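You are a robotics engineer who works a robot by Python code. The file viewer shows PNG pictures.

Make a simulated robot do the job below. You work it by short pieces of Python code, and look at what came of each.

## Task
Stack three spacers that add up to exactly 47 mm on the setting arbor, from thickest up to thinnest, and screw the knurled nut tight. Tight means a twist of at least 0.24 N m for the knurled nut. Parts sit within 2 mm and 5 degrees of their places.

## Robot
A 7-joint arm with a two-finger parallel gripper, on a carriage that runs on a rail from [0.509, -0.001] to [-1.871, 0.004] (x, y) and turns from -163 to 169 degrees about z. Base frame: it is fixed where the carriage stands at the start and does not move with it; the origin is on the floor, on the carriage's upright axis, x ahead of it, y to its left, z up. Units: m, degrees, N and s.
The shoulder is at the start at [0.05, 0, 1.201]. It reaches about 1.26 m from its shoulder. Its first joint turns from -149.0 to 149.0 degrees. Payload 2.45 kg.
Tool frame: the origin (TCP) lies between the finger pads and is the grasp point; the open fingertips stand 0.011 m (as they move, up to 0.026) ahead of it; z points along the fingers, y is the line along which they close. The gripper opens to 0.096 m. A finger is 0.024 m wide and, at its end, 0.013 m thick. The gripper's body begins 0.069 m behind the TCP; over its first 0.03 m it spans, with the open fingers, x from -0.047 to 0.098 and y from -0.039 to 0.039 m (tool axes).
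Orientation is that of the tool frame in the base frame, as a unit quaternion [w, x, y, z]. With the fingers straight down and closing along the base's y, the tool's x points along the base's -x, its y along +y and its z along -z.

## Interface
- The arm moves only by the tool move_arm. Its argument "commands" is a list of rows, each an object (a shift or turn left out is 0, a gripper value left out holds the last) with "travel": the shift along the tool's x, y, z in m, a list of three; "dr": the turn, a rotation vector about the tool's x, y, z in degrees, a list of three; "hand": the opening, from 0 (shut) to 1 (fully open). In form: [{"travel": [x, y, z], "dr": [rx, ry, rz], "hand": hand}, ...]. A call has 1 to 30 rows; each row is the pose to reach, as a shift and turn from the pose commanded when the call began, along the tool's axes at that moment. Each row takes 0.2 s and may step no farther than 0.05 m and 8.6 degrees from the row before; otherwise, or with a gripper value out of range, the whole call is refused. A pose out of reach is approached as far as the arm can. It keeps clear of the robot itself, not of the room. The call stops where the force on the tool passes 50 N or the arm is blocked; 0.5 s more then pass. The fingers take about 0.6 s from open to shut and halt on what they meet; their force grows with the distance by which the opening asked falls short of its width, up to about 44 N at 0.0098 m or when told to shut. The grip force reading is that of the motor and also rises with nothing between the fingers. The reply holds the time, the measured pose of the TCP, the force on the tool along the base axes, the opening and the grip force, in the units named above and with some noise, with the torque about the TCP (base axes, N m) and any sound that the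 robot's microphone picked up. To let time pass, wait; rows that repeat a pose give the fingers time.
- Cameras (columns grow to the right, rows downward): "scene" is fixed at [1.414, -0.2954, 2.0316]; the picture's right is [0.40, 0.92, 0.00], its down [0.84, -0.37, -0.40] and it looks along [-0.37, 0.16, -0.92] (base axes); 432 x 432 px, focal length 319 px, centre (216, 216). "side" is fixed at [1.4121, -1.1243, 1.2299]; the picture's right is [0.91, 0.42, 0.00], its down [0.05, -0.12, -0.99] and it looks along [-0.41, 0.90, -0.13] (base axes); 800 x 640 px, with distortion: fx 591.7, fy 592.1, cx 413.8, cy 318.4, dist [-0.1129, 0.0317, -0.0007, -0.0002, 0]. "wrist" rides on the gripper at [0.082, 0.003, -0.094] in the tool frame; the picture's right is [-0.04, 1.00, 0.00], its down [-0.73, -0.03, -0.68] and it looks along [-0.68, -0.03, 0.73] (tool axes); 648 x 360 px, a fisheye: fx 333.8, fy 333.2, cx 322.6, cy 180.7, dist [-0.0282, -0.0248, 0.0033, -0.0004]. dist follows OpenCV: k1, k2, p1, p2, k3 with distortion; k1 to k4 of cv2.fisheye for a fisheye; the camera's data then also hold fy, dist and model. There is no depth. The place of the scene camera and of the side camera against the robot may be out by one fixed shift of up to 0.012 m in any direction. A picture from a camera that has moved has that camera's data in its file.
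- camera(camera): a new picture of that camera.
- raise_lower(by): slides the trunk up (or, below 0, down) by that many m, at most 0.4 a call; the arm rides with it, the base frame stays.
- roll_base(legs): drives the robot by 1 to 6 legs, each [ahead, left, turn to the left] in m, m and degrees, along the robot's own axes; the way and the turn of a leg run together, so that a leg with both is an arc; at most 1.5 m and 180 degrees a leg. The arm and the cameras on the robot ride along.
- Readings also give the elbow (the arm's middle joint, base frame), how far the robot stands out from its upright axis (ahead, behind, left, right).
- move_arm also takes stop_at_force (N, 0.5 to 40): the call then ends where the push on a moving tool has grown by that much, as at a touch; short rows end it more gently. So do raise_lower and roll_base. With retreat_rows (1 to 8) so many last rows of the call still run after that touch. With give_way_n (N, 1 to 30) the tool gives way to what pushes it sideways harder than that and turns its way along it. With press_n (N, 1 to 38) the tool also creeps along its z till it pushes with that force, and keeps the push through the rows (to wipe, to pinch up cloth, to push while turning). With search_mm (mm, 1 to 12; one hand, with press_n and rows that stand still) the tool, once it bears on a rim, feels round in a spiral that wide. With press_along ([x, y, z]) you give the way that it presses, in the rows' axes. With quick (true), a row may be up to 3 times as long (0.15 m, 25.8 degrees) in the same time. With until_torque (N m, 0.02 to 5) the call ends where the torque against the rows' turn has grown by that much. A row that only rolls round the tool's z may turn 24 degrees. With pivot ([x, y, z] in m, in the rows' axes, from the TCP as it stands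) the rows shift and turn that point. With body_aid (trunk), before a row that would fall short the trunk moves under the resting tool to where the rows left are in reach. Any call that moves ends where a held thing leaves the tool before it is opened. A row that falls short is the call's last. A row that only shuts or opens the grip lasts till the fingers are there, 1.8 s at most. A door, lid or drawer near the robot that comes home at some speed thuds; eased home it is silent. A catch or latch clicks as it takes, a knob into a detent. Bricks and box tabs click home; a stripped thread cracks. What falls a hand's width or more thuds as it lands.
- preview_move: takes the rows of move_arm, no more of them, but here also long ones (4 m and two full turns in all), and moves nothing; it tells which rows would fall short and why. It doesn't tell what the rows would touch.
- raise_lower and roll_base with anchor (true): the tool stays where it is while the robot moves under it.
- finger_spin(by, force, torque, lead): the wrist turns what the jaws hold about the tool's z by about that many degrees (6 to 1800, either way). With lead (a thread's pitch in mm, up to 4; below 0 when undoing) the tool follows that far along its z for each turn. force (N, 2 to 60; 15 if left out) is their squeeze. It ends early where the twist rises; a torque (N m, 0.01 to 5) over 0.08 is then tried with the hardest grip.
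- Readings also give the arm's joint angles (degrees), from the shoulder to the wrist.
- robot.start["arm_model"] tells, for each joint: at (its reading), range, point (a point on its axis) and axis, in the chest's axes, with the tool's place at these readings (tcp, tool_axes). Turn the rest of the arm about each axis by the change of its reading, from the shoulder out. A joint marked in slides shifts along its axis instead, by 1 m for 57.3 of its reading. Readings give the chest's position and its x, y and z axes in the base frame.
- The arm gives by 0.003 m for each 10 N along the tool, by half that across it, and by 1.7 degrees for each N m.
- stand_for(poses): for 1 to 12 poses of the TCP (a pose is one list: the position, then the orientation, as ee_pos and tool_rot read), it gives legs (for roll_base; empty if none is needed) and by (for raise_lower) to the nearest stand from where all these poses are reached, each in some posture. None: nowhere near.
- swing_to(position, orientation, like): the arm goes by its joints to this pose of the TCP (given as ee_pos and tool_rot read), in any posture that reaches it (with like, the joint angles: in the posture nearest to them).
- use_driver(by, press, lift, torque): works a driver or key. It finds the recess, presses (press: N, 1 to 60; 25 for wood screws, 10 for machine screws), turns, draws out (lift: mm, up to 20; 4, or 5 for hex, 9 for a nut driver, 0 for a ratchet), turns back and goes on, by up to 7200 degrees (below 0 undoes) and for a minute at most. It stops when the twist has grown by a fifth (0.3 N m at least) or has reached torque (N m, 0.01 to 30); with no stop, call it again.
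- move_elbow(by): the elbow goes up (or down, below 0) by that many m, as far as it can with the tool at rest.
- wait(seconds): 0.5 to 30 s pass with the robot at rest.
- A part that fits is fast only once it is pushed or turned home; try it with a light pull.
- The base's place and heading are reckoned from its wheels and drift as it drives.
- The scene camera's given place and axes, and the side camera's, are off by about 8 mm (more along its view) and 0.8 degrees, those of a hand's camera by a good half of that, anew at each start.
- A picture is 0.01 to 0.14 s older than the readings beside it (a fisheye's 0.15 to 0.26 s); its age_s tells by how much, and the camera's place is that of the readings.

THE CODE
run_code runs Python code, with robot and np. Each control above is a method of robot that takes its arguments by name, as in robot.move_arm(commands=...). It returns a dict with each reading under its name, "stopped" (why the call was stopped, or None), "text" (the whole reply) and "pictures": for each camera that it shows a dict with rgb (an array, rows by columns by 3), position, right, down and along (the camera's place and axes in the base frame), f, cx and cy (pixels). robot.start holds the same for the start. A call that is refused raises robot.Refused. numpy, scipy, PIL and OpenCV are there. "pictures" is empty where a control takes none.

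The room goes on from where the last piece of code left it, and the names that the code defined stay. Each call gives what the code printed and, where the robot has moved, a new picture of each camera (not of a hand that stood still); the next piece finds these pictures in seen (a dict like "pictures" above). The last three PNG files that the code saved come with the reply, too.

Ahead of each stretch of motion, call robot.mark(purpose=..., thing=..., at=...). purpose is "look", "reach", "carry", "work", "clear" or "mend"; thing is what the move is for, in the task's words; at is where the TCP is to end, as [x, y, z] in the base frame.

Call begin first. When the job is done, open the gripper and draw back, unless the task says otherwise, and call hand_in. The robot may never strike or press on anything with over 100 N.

Request:
begin()

```text
The code runs in /workdir/runs/start0.
t: 0.0
ee_pos: [0.7217, -0.5799, 1.1975]
tool_rot: [0.001, 0.0, 1.0, 0.0]
force: [0.3, 0.7, 1.0]
torque: [-0.01, 0.0, 0.0]
finger_gap: 0.096
grasp_force: 0.0
joint angles: [40.8, 103.5, 12.5, 13.4, 0.0, -103.5, -40.8]
elbow: [0.6495, -0.5173, 1.3905]
trunk travel left (down, up): [-0.706, 0.004]
robot x, y, heading: [0.0002, -0.004, -0.0]
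stands out: [0.775, 2.081, 0.296, 0.649]
chest position: [-0.0003, -0.0, 1.2003]
chest axes: [[1.0, 0.0, 0.0], [0.0, 1.0, 0.0], [0.0, 0.0, 1.0]]
at 0 s; pictures: scene, wrist, side
```

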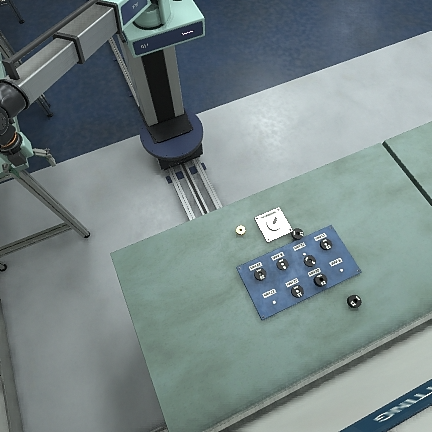

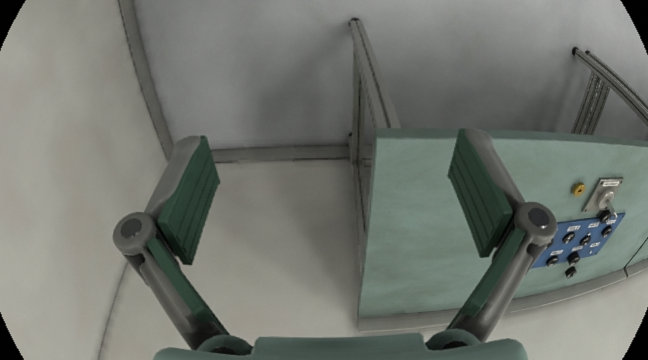

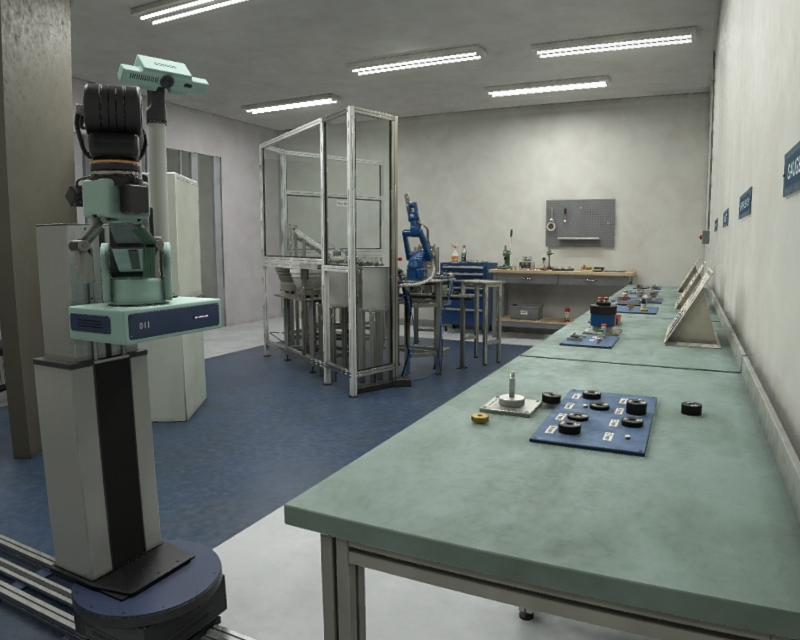

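```python
import numpy as np, cv2
from PIL import Image
print(robot.start.keys())
for k,v in robot.start.items():
    if k not in('pictures','text'): print(k,v)
P=robot.start['pictures']
for c,p in P.items():
    print(c,{k:(v if k!='rgb' else v.shape) for k,v in p.items()})
def crop(rgb,x0,y0,x1,y1,s,name):
    im=Image.fromarray(np.asarray(rgb).astype(np.uint8)[y0:y1,x0:x1]).resize(((x1-x0)*s,(y1-y0)*s),Image.BICUBIC); im.save(name)
crop(P['scene']['rgb'],220,190,380,330,6,'a.png')
crop(P['side']['rgb'],460,360,720,470,5,'b.png')
crop(P['wrist']['rgb'],520,160,648,300,6,'c.png')
```

```text
dict_keys(['stopped', 'text', 't', 'ee_pos', 'tool_rot', 'force', 'torque', 'finger_gap', 'grasp_force', 'joint angles', 'elbow', 'trunk travel left (down, up)', 'robot x, y, heading', 'stands out', 'chest position', 'chest axes', 'pictures', 'arm_model'])
stopped None
t 0.0
ee_pos [0.7217, -0.5799, 1.1975]
tool_rot [0.001, 0.0, 1.0, 0.0]
force [0.3, 0.7, 1.0]
torque [-0.01, 0.0, 0.0]
finger_gap 0.096
grasp_force 0.0
joint angles [40.8, 103.5, 12.5, 13.4, 0.0, -103.5, -40.8]
elbow [0.6495, -0.5173, 1.3905]
trunk travel left (down, up) [-0.706, 0.004]
robot x, y, heading [0.0002, -0.004, -0.0]
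stands out [0.775, 2.081, 0.296, 0.649]
chest position [-0.0003, -0.0, 1.2003]
chest axes [[1.0, 0.0, 0.0], [0.0, 1.0, 0.0], [0.0, 0.0, 1.0]]
arm_model {'at': [40.76, 103.47, 12.54, 13.42, 0.0, -103.47, -40.75], 'range': [[-147.0, 147.0], [38.0, 138.0], [0.0, 17.0], [0.0, 17.0], [-164.0, 164.0], [-115.0, 115.0], [-172.0, 172.0]], 'point': [[0.05, 0.0, -0.13], [0.05, 0.0, 0.0], [0.4617, -0.3548, 0.1302], [0.649, -0.5163, 0.1894], [0.649, -0.5163, 0.1894], [0.7227, -0.5797, 0.2127], [0.7227, -0.5797, 0.1477]], 'axis': [[0.0, 0.0, -1.0], [-0.6529, -0.7575, 0.0], [0.7367, -0.6349, 0.2329], [0.7367, -0.6349, 0.2329], [0.7367, -0.6349, 0.2329], [-0.6529, -0.7575, 0.0001], [0.0, -0.0001, -1.0]], 'slides': [False, False, True, True, False, False, False], 'tcp': [0.7227, -0.5798, -0.0039], 'tool_axes': [[-1.0, 0.0001, 0.0], [0.0001, 1.0, -0.0001], [0.0, -0.0001, -1.0]]}
scene {'position': array([ 1.414 , -0.2954,  2.0316]), 'right': array([0.4031, 0.9151, 0.    ]), 'down': array([ 0.8386, -0.3694, -0.4003]), 'along': array([-0.3663,  0.1614, -0.9164]), 'f': 318.6, 'cx': 216.0, 'cy': 216.0, 'age_s': 0.047, 'rgb': (432, 432, 3)}
wrist {'position': array([ 0.6397, -0.5744,  1.2903]), 'right': array([ 3.930e-02,  9.992e-01, -2.000e-04]), 'down': array([ 0.7332, -0.0288,  0.6795]), 'along': array([ 0.6789, -0.0269, -0.7338]), 'f': 333.8, 'cx': 322.6, 'cy': 180.7, 'fy': 333.2, 'dist': array([-0.0282, -0.0248,  0.0033, -0.0004]), 'model': 'fisheye', 'age_s': 0.234, 'rgb': (360, 648, 3)}
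side {'position': array([ 1.4121, -1.1243,  1.2299]), 'right': array([0.9083, 0.4184, 0.    ]), 'down': array([ 0.0536, -0.1163, -0.9918]), 'along': array([-0.4149,  0.9008, -0.1281]), 'f': 591.7, 'cx': 413.8, 'cy': 318.4, 'fy': 592.1, 'dist': array([-0.1129,  0.0317, -0.0007, -0.0002,  0.    ]), 'model': 'radial', 'age_s': 0.042, 'rgb': (640, 800, 3)}
at 0 s; pictures: a.png, b.png, c.png
```

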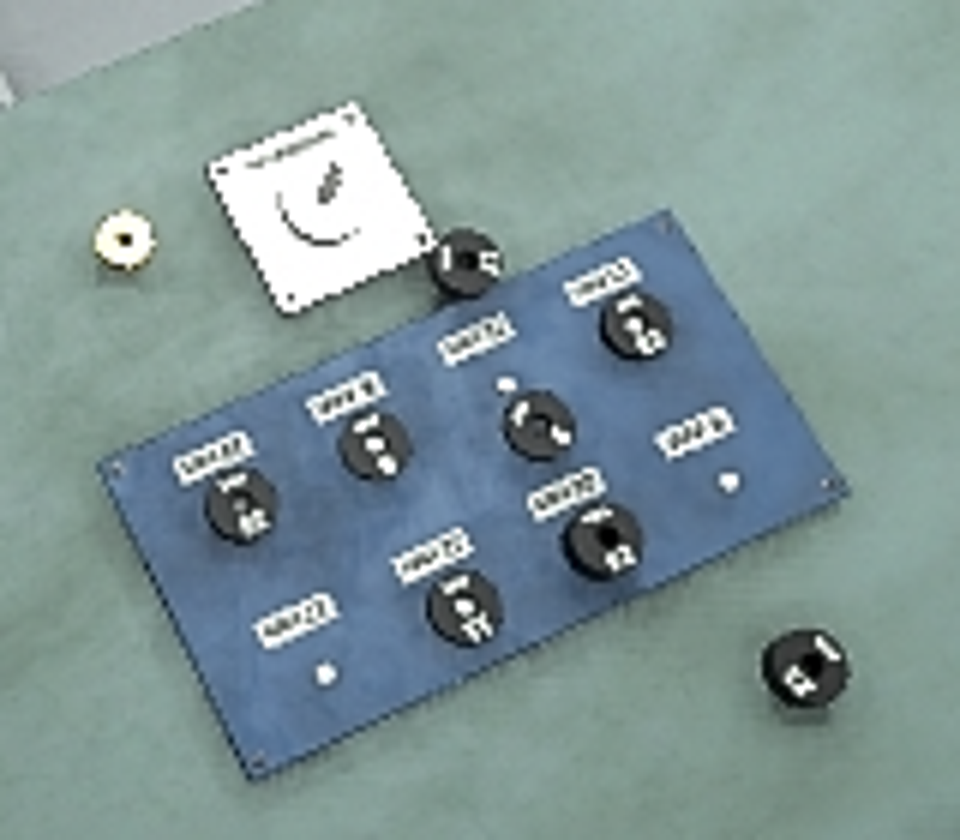

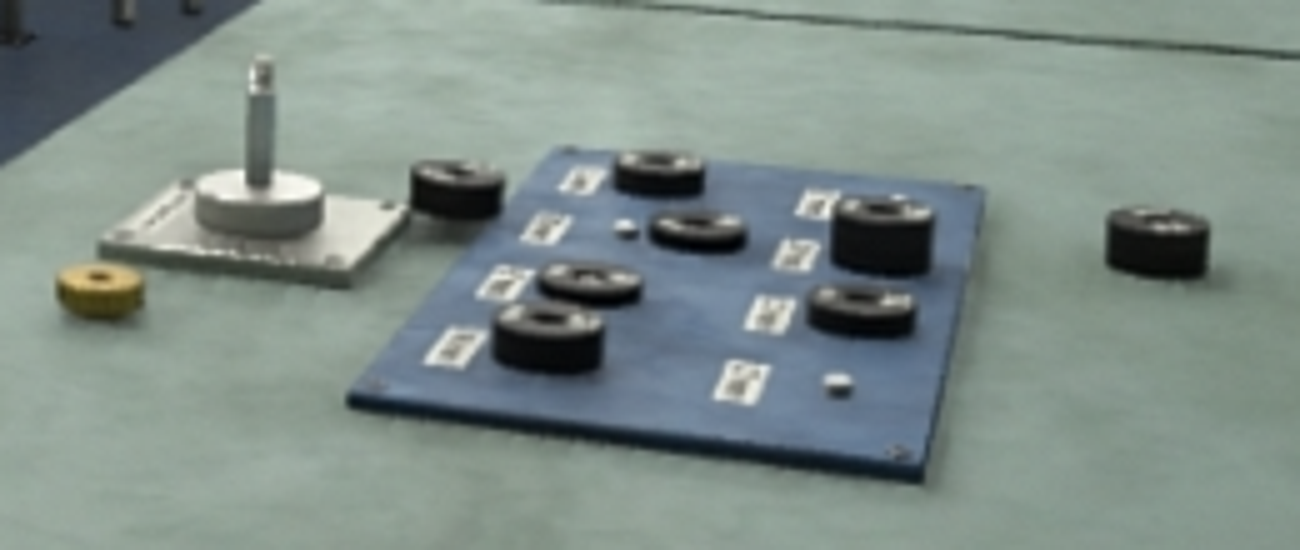

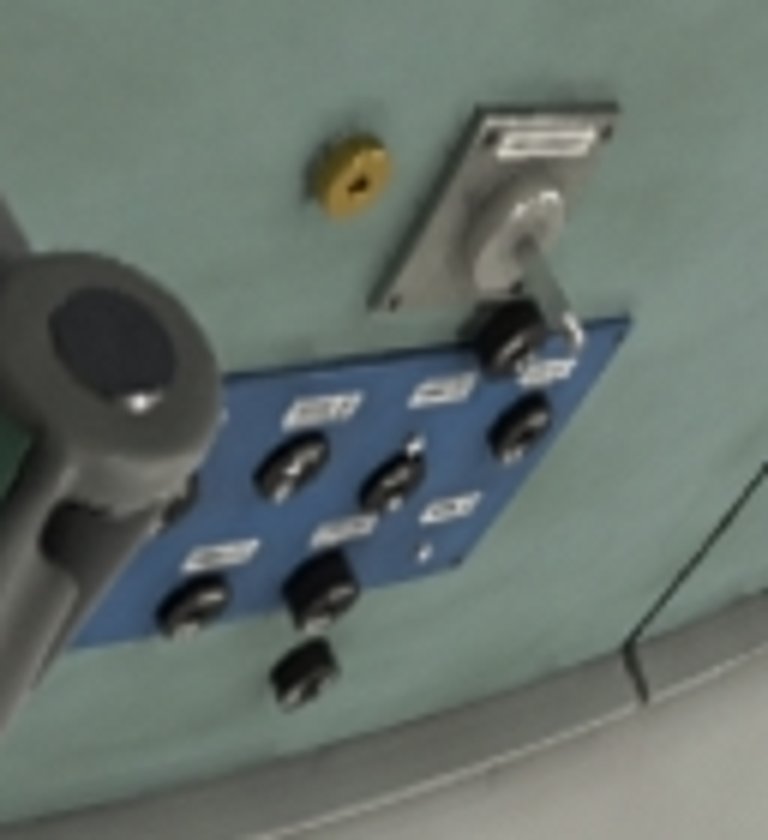

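```python
from scipy.spatial.transform import Rotation as R
from scipy.optimize import least_squares
def axes(p): return np.array([p['right'],p['down'],p['along']],float)
def Kof(p): return np.array([[p['f'],0,p['cx']],[0,p.get('fy',p['f']),p['cy']],[0,0,1.]])
def ray(p,u,v):
    pt=np.array([[[u,v]]],float)
    if p.get('model')=='fisheye':
        x=cv2.fisheye.undistortPoints(pt,Kof(p),np.array(p['dist'],float))[0,0]
    elif p.get('model')=='radial':
        x=cv2.undistortPoints(pt,Kof(p),np.array(p['dist'],float))[0,0]
    else: x=[(u-p['cx'])/p['f'],(v-p['cy'])/p['f']]
    d=axes(p).T@np.array([x[0],x[1],1.]); return d/np.linalg.norm(d)
def proj(p,X):
    X=np.atleast_2d(np.array(X,float)); c=(X-p['position'])@axes(p).T
    if p.get('model')=='fisheye':
        r=np.hypot(c[:,0],c[:,1])+1e-12; th=np.arctan2(r,c[:,2]); k=p['dist']
        td=th*(1+k[0]*th**2+k[1]*th**4+k[2]*th**6+k[3]*th**8)
        return np.c_[p['cx']+p['f']*td*c[:,0]/r,p['cy']+p['fy']*td*c[:,1]/r]
    if p.get('model')=='radial':
        return cv2.projectPoints(c,np.zeros(3),np.zeros(3),Kof(p),np.array(p['dist'],float))[0][:,0]
    return np.c_[p['cx']+p['f']*c[:,0]/c[:,2],p['cy']+p['f']*c[:,1]/c[:,2]]
def tri(obs):
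    A=np.zeros((3,3));b=np.zeros(3)
    for p,(u,v) in obs:
        d=ray(p,u,v);M=np.eye(3)-np.outer(d,d);A+=M;b+=M@p['position']
    X=np.linalg.solve(A,b)
    return X,[np.round(proj(p,X)[0]-uv,1) for p,uv in obs]
def onz(p,u,v,z):
    d=ray(p,u,v);return p['position']+d*(z-p['position'][2])/d[2]
S=lambda x,y:(220+(x+.5)/6-.5,190+(y+.5)/6-.5)
D=lambda x,y:(460+(x+.5)/5-.5,360+(y+.5)/5-.5)
W=lambda x,y:(520+(x+.5)/6-.5,160+(y+.5)/6-.5)
pts={'nut':(S(125,239),D(100,277),W(358,183)),
'arbortip':(S(338,168),D(262,58),W(575,340)),
'loose17':(S(467,260),D(457,172),W(513,343)),
'A1':(S(241,503),D(548,319),None),
'A2':(S(375,443),D(590,275),W(295,468)),
'loose6':(S(540,423),D(698,222),W(395,485)),
'A4':(S(636,325),D(659,162),W(523,428)),
'B2':(S(464,606),D(862,300),W(198,607)),
'B3':(S(607,536),D(883,209),W(330,597)),
'loose21':(S(812,664),D(1158,218),W(310,680)),
'c1':(S(97,467),D(348,395),None),'c2':(S(253,782),D(922,468),None),'c3':(S(851,491),D(986,187),W(465,562)),'c4':(S(668,209),D(556,147),W(631,320)),
'p1':(S(205,170),D(98,246),W(478,108)),'p2':(S(285,317),D(352,270),W(372,308))}
for k,(a,b,c) in pts.items():
    X,e=tri([(P['scene'],a),(P['side'],b)])
    s=f'{k} {X.round(4)} {e}'
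    if c: 
        X,e=tri([(P['scene'],a),(P['side'],b),(P['wrist'],c)]); s+=f' | {X.round(4)} {e}'
    print(s)
```

```text
nut [ 1.0497 -0.0301  0.8879] [array([0.5, 0.7]), array([-1.6, -0.5])] | [ 1.0519 -0.0316  0.893 ] [array([0.5, 0.9]), array([-0.7, -2.6]), array([-0.9, -1.8])]
arbortip [1.0812 0.0937 0.9552] [array([0.4, 0.6]), array([-1.2, -0.3])] | [1.0826 0.0921 0.9589] [array([0.4, 0.7]), array([-0.7, -1.8]), array([-0.5, -1.2])]
loose17 [1.153  0.1597 0.8964] [array([0.6, 0.8]), array([-1.6, -0.3])] | [1.1556 0.1552 0.9006] [array([0.1, 1.5]), array([-0.8, -1.6]), array([ 0.5, -1.2])]
A1 [ 1.2317 -0.0419  0.8957] [array([0.2, 0.3]), array([-0.7, -0.1])]
A2 [1.2312 0.0522 0.8871] [array([0.4, 0.6]), array([-1.1, -0.2])] | [1.2328 0.0498 0.892 ] [array([0.3, 0.8]), array([-0.4, -2.2]), array([-0.3, -1.4])]
loose6 [1.2611 0.1513 0.8869] [array([0.4, 0.6]), array([-1.1, -0.2])] | [1.263  0.1473 0.8922] [array([0.1, 1.1]), array([-0.3, -2. ]), array([ 0. , -1.4])]
A4 [1.2315 0.2375 0.8902] [array([0.5, 0.7]), array([-1.3, -0.2])] | [1.2335 0.2332 0.8948] [array([0.2, 1.2]), array([-0.6, -1.7]), array([ 0.2, -1.2])]
B2 [1.3384 0.0524 0.8887] [array([0.1, 0.2]), array([-0.5, -0. ])] | [1.3392 0.051  0.8928] [array([0.2, 0.4]), array([ 0. , -1.9]), array([-0.5, -1.1])]
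B3 [1.3382 0.1466 0.9016] [array([0.2, 0.4]), array([-0.7, -0.1])] | [1.339  0.1445 0.9047] [array([0.1, 0.7]), array([-0.3, -1.2]), array([-0. , -0.8])]
loose21 [1.4495 0.2214 0.8898] [array([0.1, 0.2]), array([-0.3,  0. ])] | [1.4505 0.2171 0.8938] [array([-0.3,  0.8]), array([ 0.4, -1.2]), array([ 0.4, -0.9])]
c1 [ 1.173  -0.1091  0.8793] [array([0.1, 0.2]), array([-0.5, -0.1])]
c2 [ 1.3739 -0.1056  0.8779] [array([-0.2, -0.4]), array([1. , 0.2])]
c3 [1.3738 0.3085 0.875 ] [array([0.4, 0.6]), array([-1.1, -0.1])] | [1.3748 0.3044 0.8814] [array([0.3, 0.9]), array([-0.5, -2.3]), array([-0.4, -1.4])]
c4 [1.1711 0.3053 0.8761] [array([0.7, 1. ]), array([-1.9, -0.4])] | [1.1747 0.2984 0.8829] [array([0.3, 1.8]), array([-0.9, -2.3]), array([ 0.3, -1.7])]
p1 [1.0248 0.0408 0.8793] [array([0.6, 0.8]), array([-1.7, -0.5])] | [1.027  0.0388 0.8833] [array([0.5, 1.1]), array([-1. , -1.9]), array([-0.3, -1.4])]
p2 [1.1357 0.041  0.8814] [array([0.4, 0.6]), array([-1.3, -0.3])] | [1.1368 0.0401 0.885 ] [array([0.5, 0.7]), array([-0.8, -1.8]), array([-0.7, -1.2])]
at 0 s; pictures: none, as the robot has not moved
```

```python
for uv in [(111,253),(384,143),(250,197)]:
    print(onz(P['scene'],*uv,0.872).round(3))
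print(tri([(P['scene'],(111,253)),(P['side'],(285,507)),(P['wrist'],(377,137))]))
q=[0,0,1,0]
poses=[[1.05,-0.03,0.885]+q,[1.075,0.093,1.0]+q,[1.45,0.22,0.885]+q,[1.34,-0.04,0.885]+q,[1.23,0.1,1.05]+q]
print(robot.stand_for(poses=poses))
import inspect
print([m for m in dir(robot) if not m.startswith('_')])
fr={c:[robot.camera(camera=c) for i in range(12)] for c in ('scene','side')}
print(fr['scene'][0].keys())
```

```text
[ 0.93  -0.516  0.872]
[0.928 0.729 0.872]
[0.929 0.07  0.872]
(array([ 0.93399112, -0.50946519,  0.87507517]), [array([1.7, 0. ]), array([-0.3, -2.7]), array([-4.3, -0.9])])
{'stopped': None, 'text': 'legs: [[0.5067, -0.0012, 0.0]]\nby: 0.0', 'legs': [[0.5067, -0.0012, 0.0]], 'by': 0.0, 'pictures': {}}
['Refused', 'start']
dict_keys(['stopped', 'text', 'taken', 'pictures'])
at 0 s; pictures: scene, wrist, side
```

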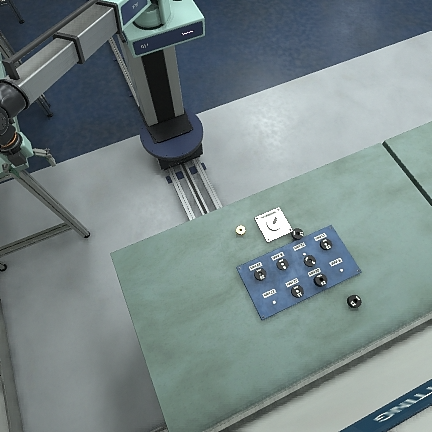

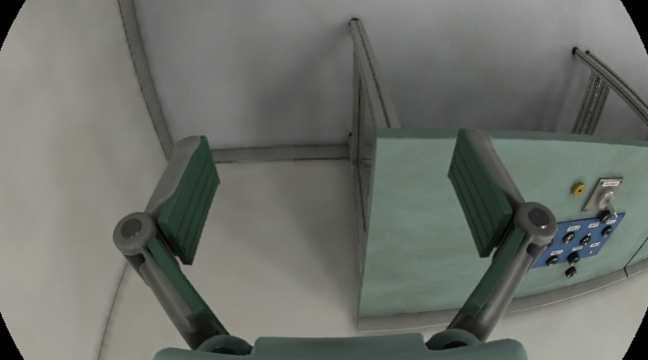

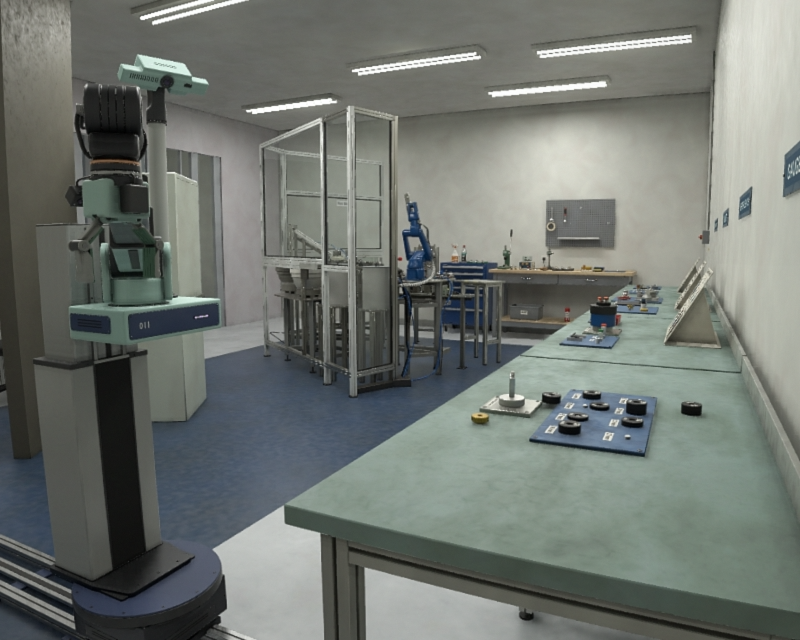

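```python
def avg(c,n=10):
    ps=[robot.camera(camera=c)['pictures'][c] for i in range(n)]
    p=dict(ps[-1]); p['rgb']=np.mean([q['rgb'].astype(float) for q in ps],0); return p
sc0=dict(fr['scene'][0]['pictures']['scene']); sc0['rgb']=np.mean([f['pictures']['scene']['rgb'].astype(float) for f in fr['scene']],0)
sd0=dict(fr['side'][0]['pictures']['side']); sd0['rgb']=np.mean([f['pictures']['side']['rgb'].astype(float) for f in fr['side']],0)
wr0=avg('wrist')
def ortho(p,z,x0,x1,y0,y1,res=0.0004,name=None):
    xs=np.arange(x1,x0,-res); ys=np.arange(y1,y0,-res)
    Y,X=np.meshgrid(ys,xs)
    uv=proj(p,np.c_[X.ravel(),Y.ravel(),np.full(X.size,z)]).reshape(X.shape+(2,)).astype(np.float32)
    im=cv2.remap(np.asarray(p['rgb'],np.float32),uv[...,0],uv[...,1],cv2.INTER_CUBIC)
    im=np.clip(im,0,255).astype(np.uint8)
    if name: Image.fromarray(im).save(name)
    return im
ortho(sc0,0.89,1.0,1.5,-0.13,0.33,name='a.png')
crop(sd0['rgb'],465,365,595,445,9,'b.png')
crop(sd0['rgb'],575,375,715,455,9,'c.png')
```

```text
at 0 s; pictures: a.png, b.png, c.png
```

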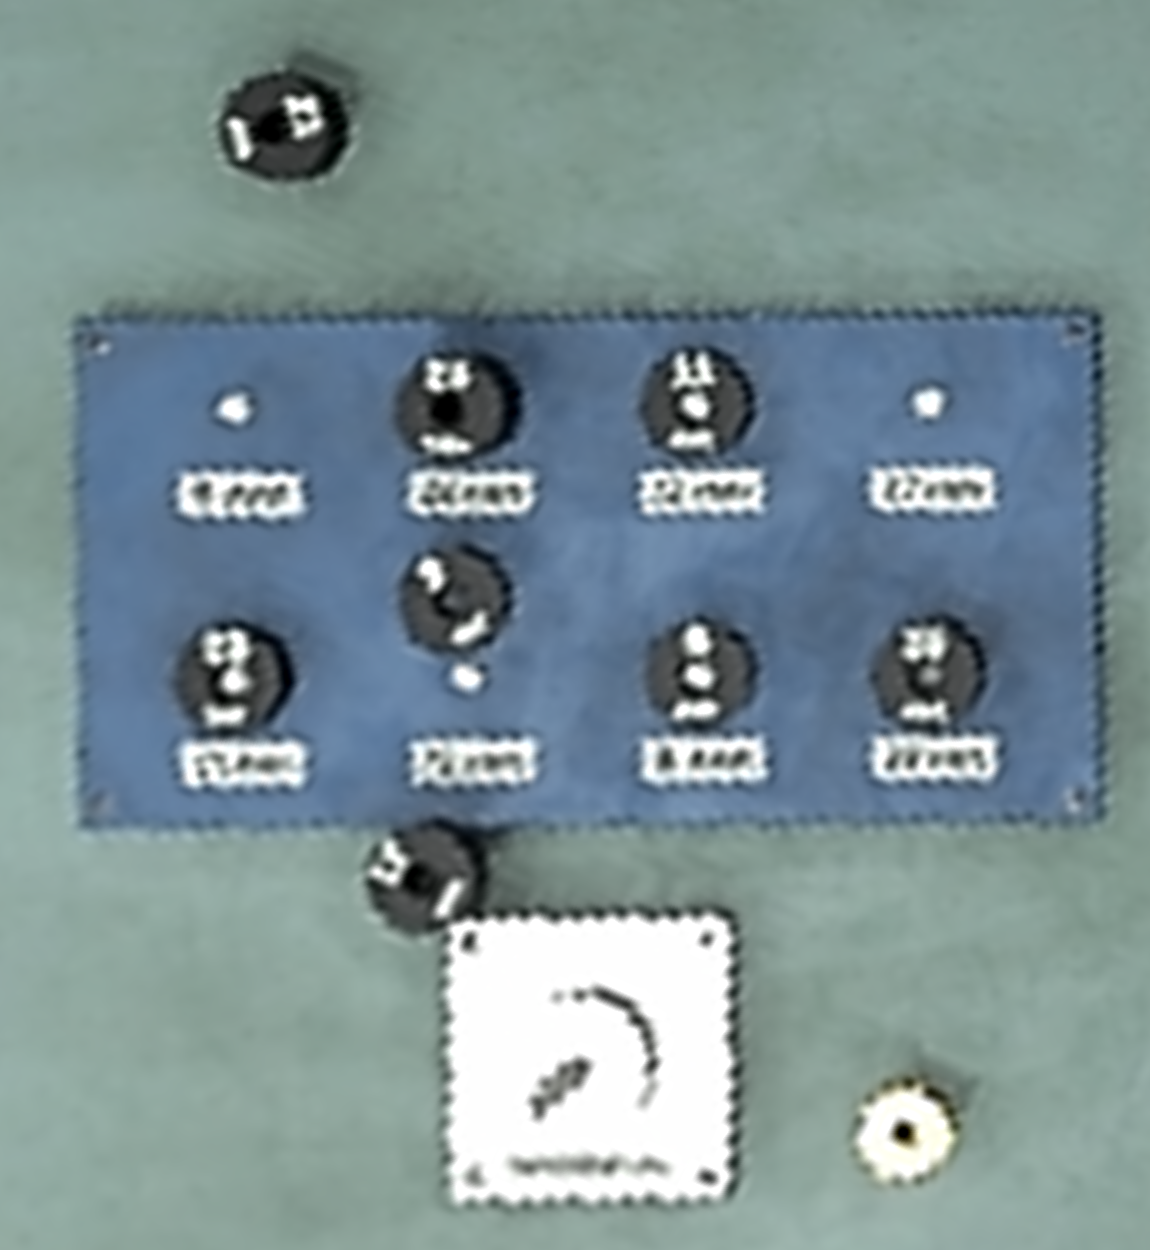

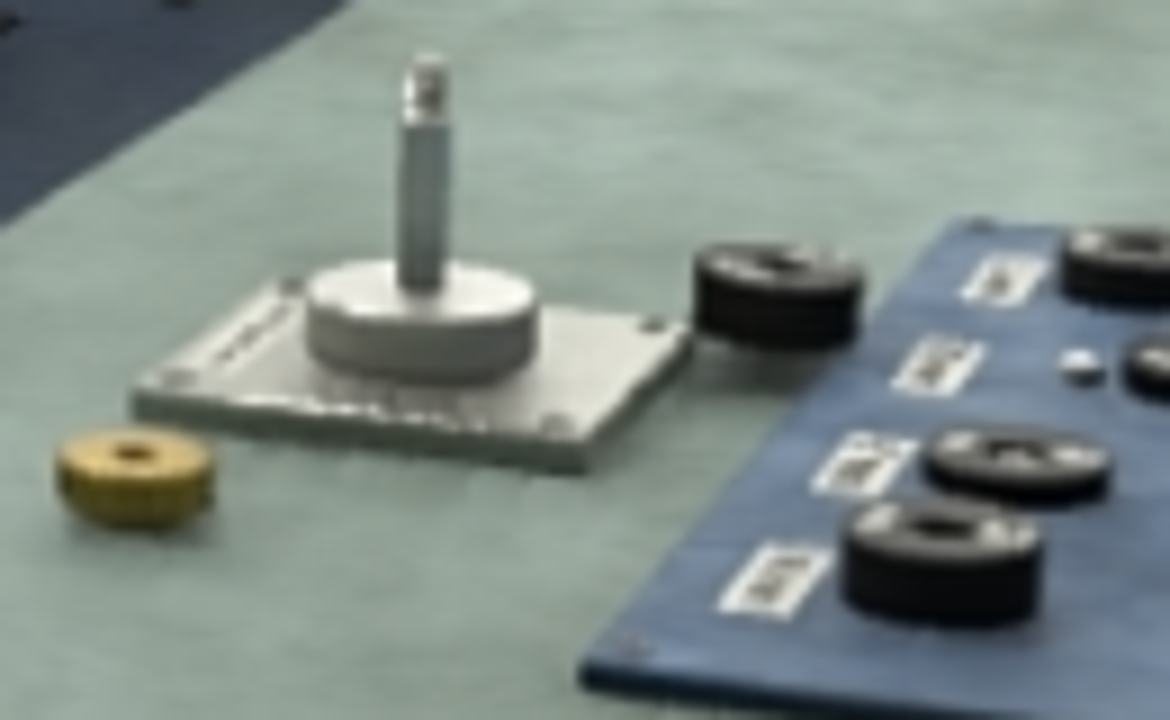

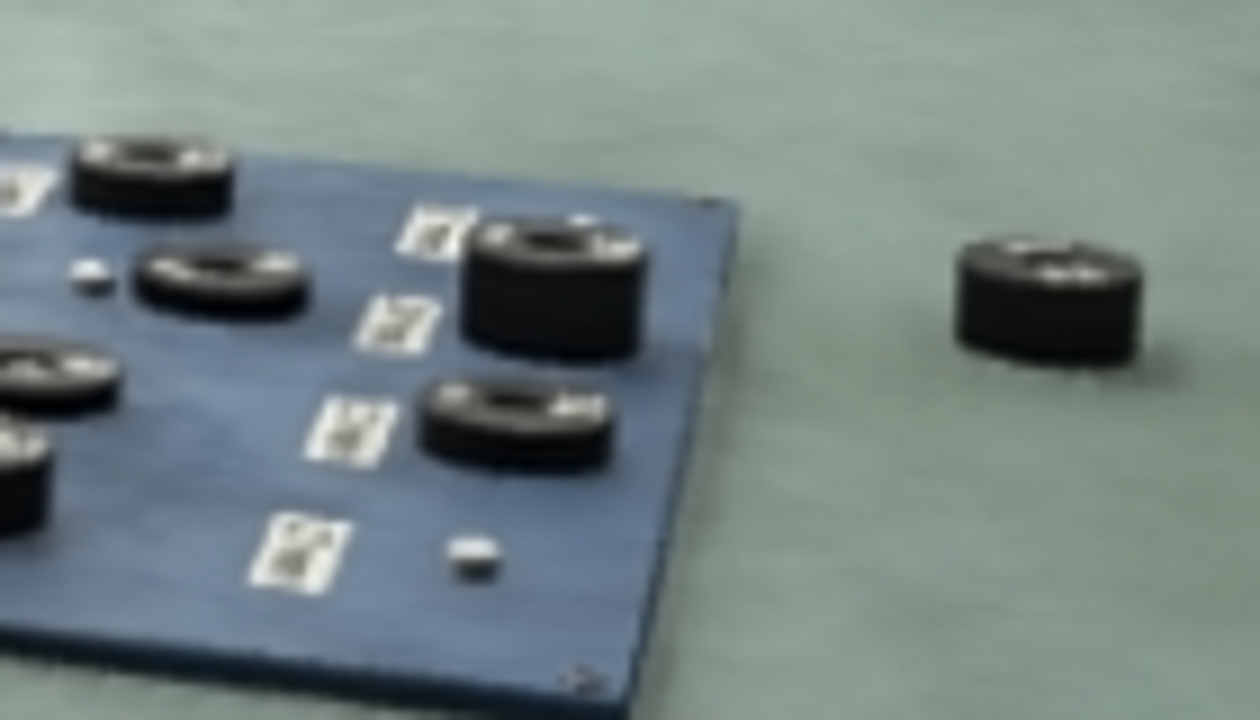

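```python
def Rq(q): return R.from_quat([q[1],q[2],q[3],q[0]])
DOWN=Rq([0,0,1,0])
def yawR(a): return R.from_euler('z',a,degrees=True)*DOWN
st={'p':np.array(robot.start['ee_pos']),'R':Rq(robot.start['tool_rot']),'last':robot.start}
def show(r):
    print({k:r.get(k) for k in ('t','stopped','ee_pos','tool_rot','force','torque','finger_gap','grasp_force','joint angles')})
    extra=[l for l in r['text'].split('\n') if l.split(':')[0] not in ('t','ee_pos','tool_rot','force','torque','finger_gap','grasp_force','joint angles','elbow','trunk travel left (down, up)','robot x, y, heading','stands out','chest position','chest axes')]
    if extra: print('   ',extra)
def sync(r):
    st['p']=np.array(r['ee_pos']); st['R']=Rq(r['tool_rot']); st['last']=r
def mkrows(way,R1=None,hand=None,step=0.04,astep=7.5,minrows=2,round_=0.04):
    # smooth path through the way points with eased speed
    pts=[st['p']]+[np.array(w,float) for w in way]
    path=[pts[0]]
    for i in range(1,len(pts)-1):
        a,b,c=pts[i-1],pts[i],pts[i+1]
        la,lc=np.linalg.norm(b-a),np.linalg.norm(c-b)
        ra,rc=min(round_,la*0.5),min(round_,lc*0.5)
        s=b+(a-b)*ra/max(la,1e-9); e=b+(c-b)*rc/max(lc,1e-9)
        for t in np.linspace(0,1,12): path.append((1-t)**2*s+2*t*(1-t)*b+t*t*e)
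    path.append(pts[-1]); path=np.array(path)
    L=np.r_[0,np.cumsum(np.linalg.norm(np.diff(path,axis=0),axis=1))]
    R0=st['R']; R1=R0 if R1 is None else R1
    rv=(R0.inv()*R1).as_rotvec(degrees=True)
    n=int(max(minrows,np.ceil(1.3*L[-1]/step),np.ceil(1.3*np.linalg.norm(rv)/astep)))
    n=min(n,30)
    w=np.array([min(1,(i+.6)/(0.22*n+.6),(n-i-.4)/(0.28*n+.6)) for i in range(n)]); s=np.cumsum(w)/w.sum()
    rows=[]
    h0=st.get('hand',1.0)
    for si in s:
        p=np.array([np.interp(si*L[-1],L,path[:,k]) for k in range(3)])
        row={'travel':[float(v) for v in R0.inv().apply(p-st['p'])],'dr':[float(v) for v in rv*si]}
        if hand is not None: row['hand']=float(h0+(hand-h0)*min(1,si*1.4))
        rows.append(row)
    return rows,pts[-1],R1
def go(way,R1=None,hand=None,step=0.045,astep=8,minrows=2,round_=0.04,**kw):
    rows,p1,R1=mkrows(way,R1,hand,step,astep,minrows,round_)
    r=robot.move_arm(commands=rows,**kw); show(r)
    if hand is not None: st['hand']=hand
    if r['stopped'] or kw: sync(r)
    else: st['p']=p1; st['R']=R1; st['last']=r
    return r
views={}
def snap(name,n=8):
    p=avg('wrist',n); p['tcp']=np.array(st['last']['ee_pos']); p['q']=st['last']['tool_rot']; views[name]=p; return p
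robot.mark(purpose='reach',thing='spacers on the board',at=[1.17,-0.58,1.2])
r=robot.roll_base(legs=[[0.45,0,0]]); print(r['text']); sync(r)
rows,_,_=mkrows([[1.06,0.0,1.05]],DOWN,step=0.045)
print(robot.preview_move(commands=rows)['text'])
```

```text
t: 2.9
ee_pos: [1.1759, -0.5742, 1.1979]
tool_rot: [-0.001, -0.004, 1.0, 0.0]
force: [0.4, -0.1, 0.3]
torque: [0.03, 0.02, -0.02]
finger_gap: 0.096
grasp_force: 0.1
joint angles: [40.8, 103.5, 12.5, 13.4, 0.0, -103.5, -40.8]
elbow: [1.1012, -0.5121, 1.3898]
trunk travel left (down, up): [-0.706, 0.004]
robot x, y, heading: [0.4471, 0.0016, 0.7]
stands out: [0.775, 2.53, 0.296, 0.649]
chest position: [0.4498, -0.0011, 1.2003]
chest axes: [[1.0, 0.0087, -0.0002], [-0.0087, 1.0, 0.0], [0.0002, 0.0, 1.0]]
every row is in reach
at 3 s; pictures: scene, wrist, side
```

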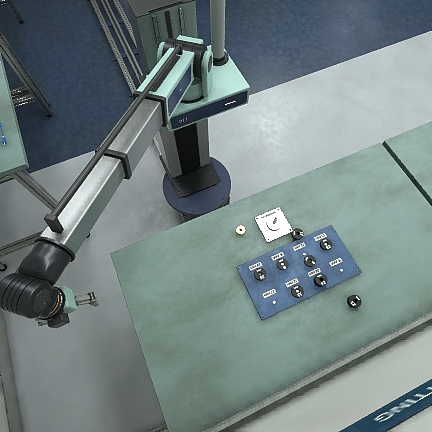

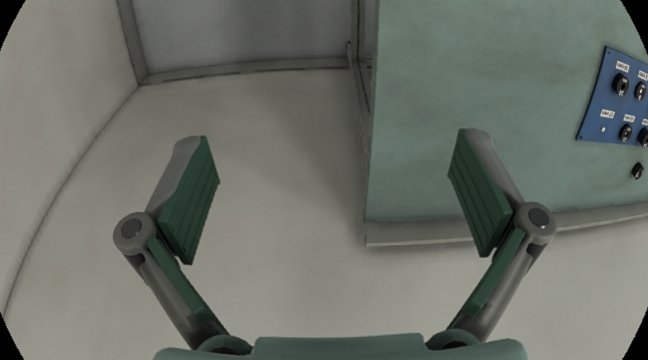

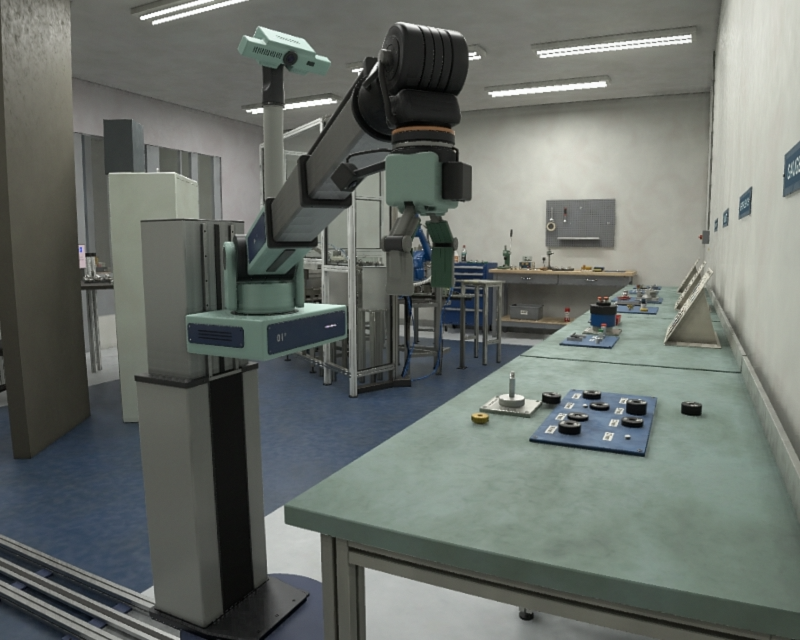

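```python
snap('v0')
robot.mark(purpose='reach',thing='spacers on the board',at=[1.06,0.03,1.03])
r=go([[1.06,0.03,1.03]],DOWN)
p=snap('v1')
crop(p['rgb'],0,0,648,360,2,'a.png')
ortho(p,0.89,1.0,1.5,-0.13,0.33,name='b.png');
```

```text
{'t': 7.2, 'stopped': None, 'ee_pos': [1.0618, 0.0292, 1.0303], 'tool_rot': [0.002, 0.0, 1.0, 0.002], 'force': [0.9, 0.3, -0.3], 'torque': [0.0, 0.0, -0.01], 'finger_gap': 0.096, 'grasp_force': 0.0, 'joint angles': [-2.5, 94.7, 2.6, 3.3, 0.1, -94.5, 3.0]}
    ["joints allow a turn about the tool's z of: [170.0, -170.0]"]
at 7 s; pictures: scene, wrist, side, a.png, b.png
```

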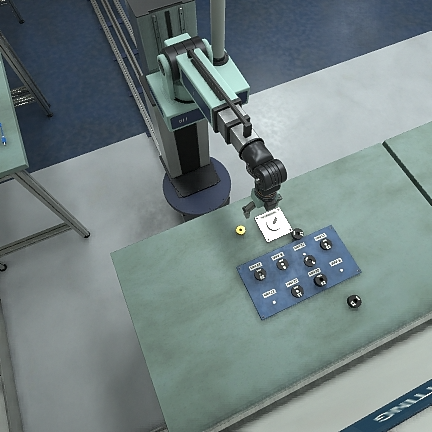

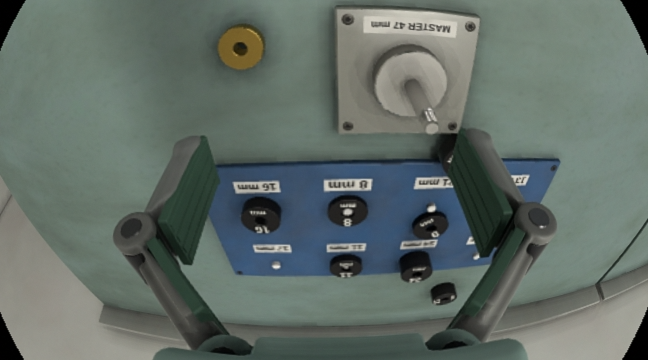

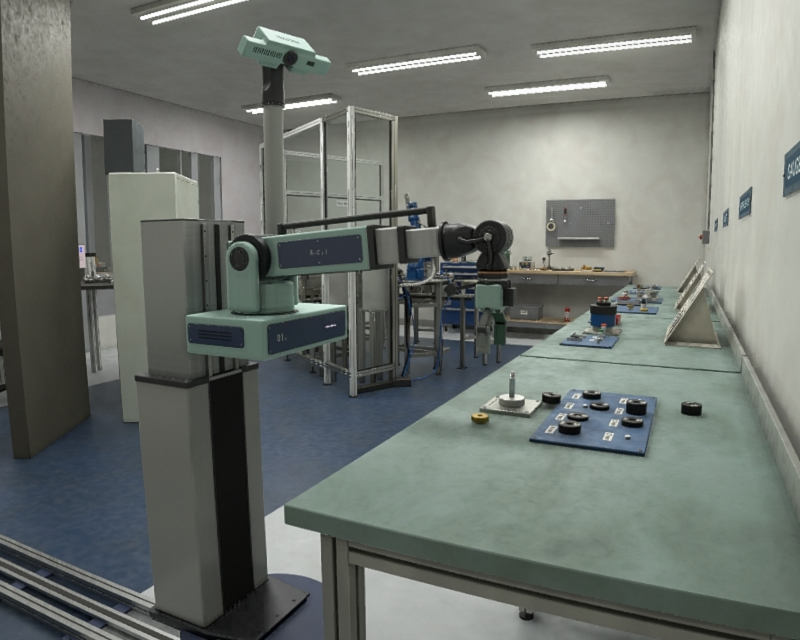

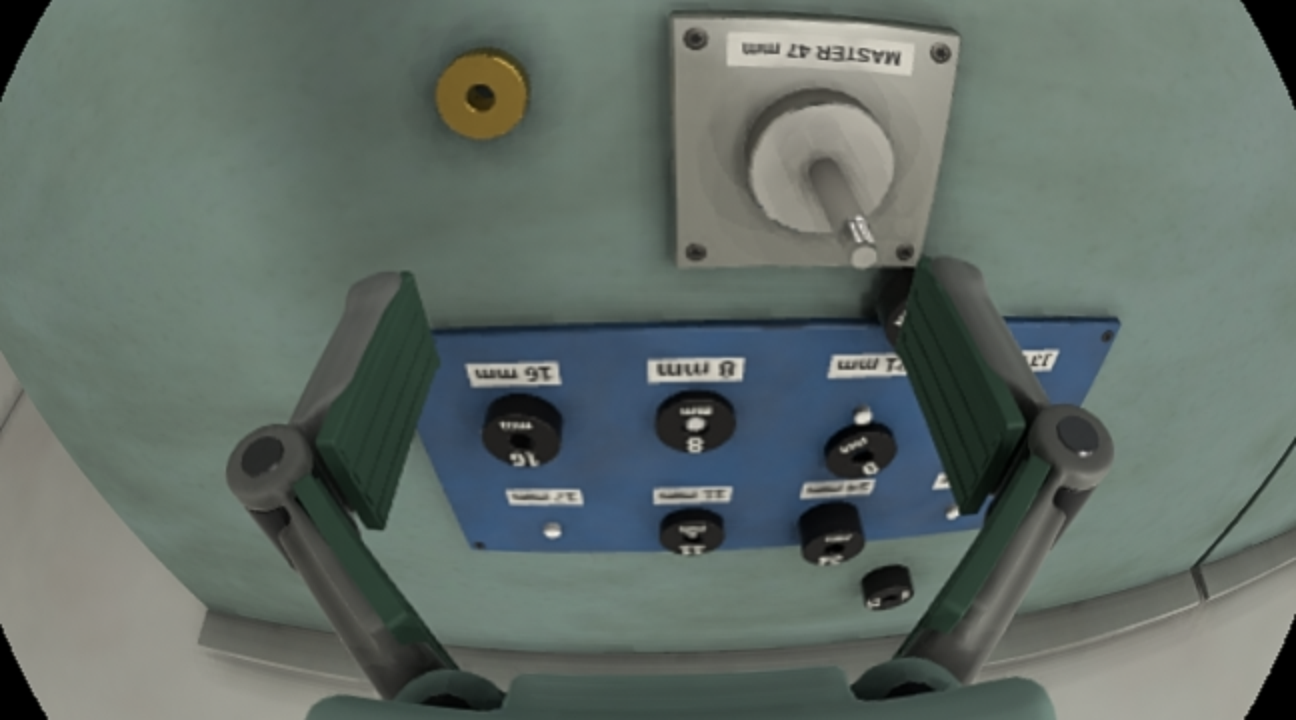

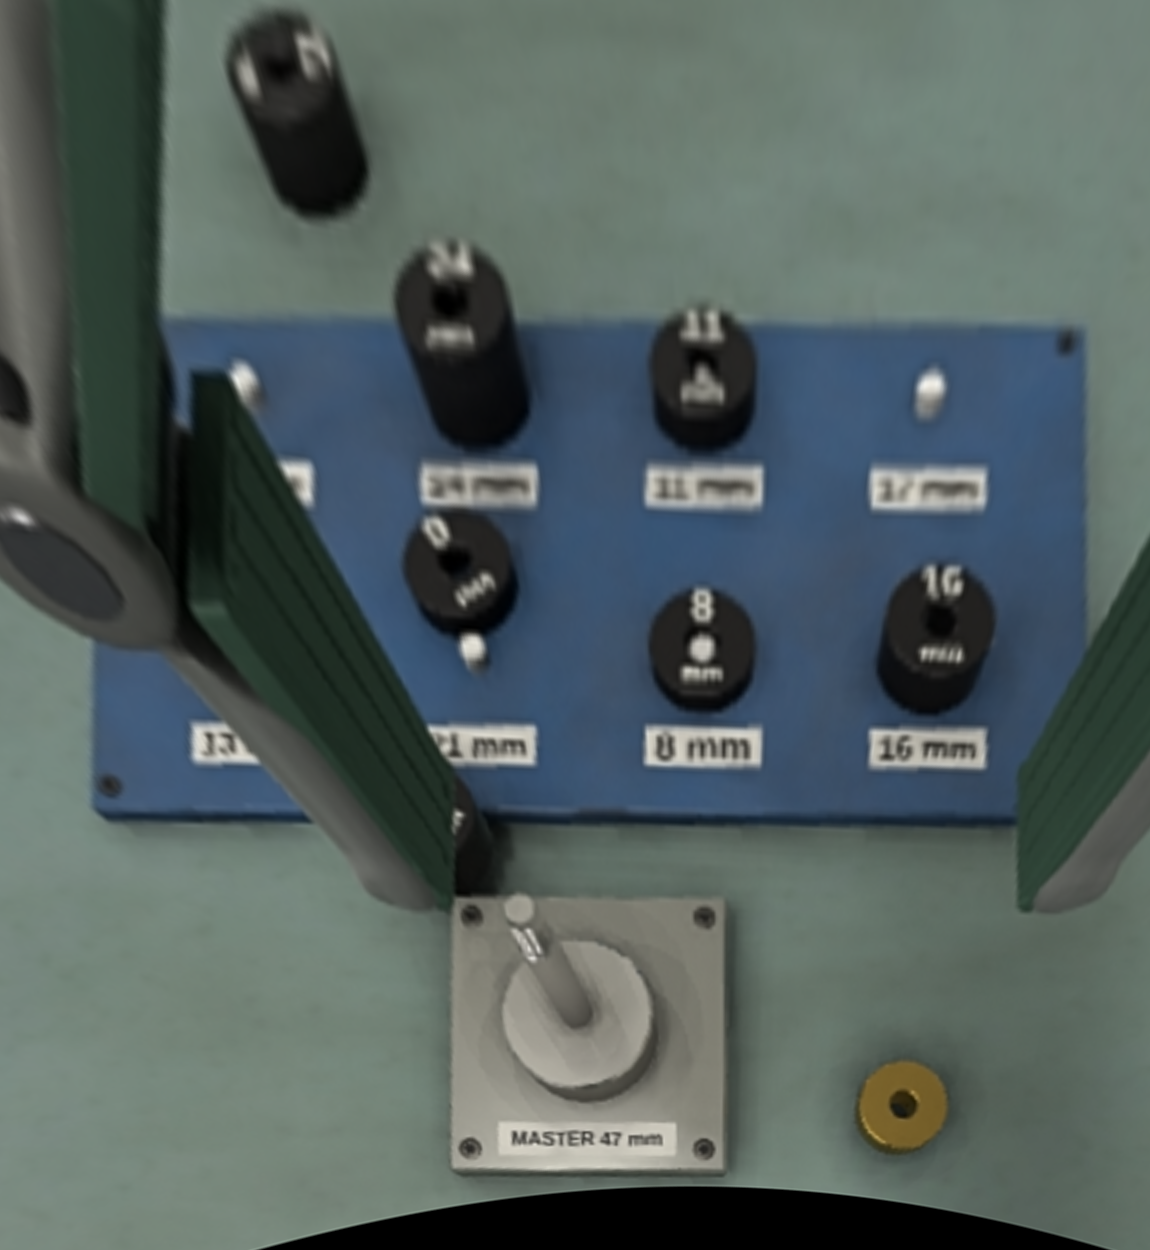

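```python
robot.mark(purpose='reach',thing='21 mm spacer',at=[1.17,0.15,1.005])
r=go([[1.17,0.15,1.005]],DOWN)
p=snap('v2')
crop(p['rgb'],0,0,648,360,2,'a.png')
ortho(p,0.885,1.1,1.5,-0.05,0.33,res=0.0003,name='b.png');
```

```text
{'t': 8.7, 'stopped': None, 'ee_pos': [1.1699, 0.1484, 1.0022], 'tool_rot': [0.002, 0.001, 1.0, 0.002], 'force': [0.2, -0.3, -0.6], 'torque': [0.01, 0.03, 0.01], 'finger_gap': 0.096, 'grasp_force': 0.0, 'joint angles': [-12.0, 91.5, 6.2, 6.9, 0.1, -91.3, 12.6]}
    ["joints allow a turn about the tool's z of: [160.0, -180.0]"]
at 9 s; pictures: scene, wrist, side, a.png, b.png
```

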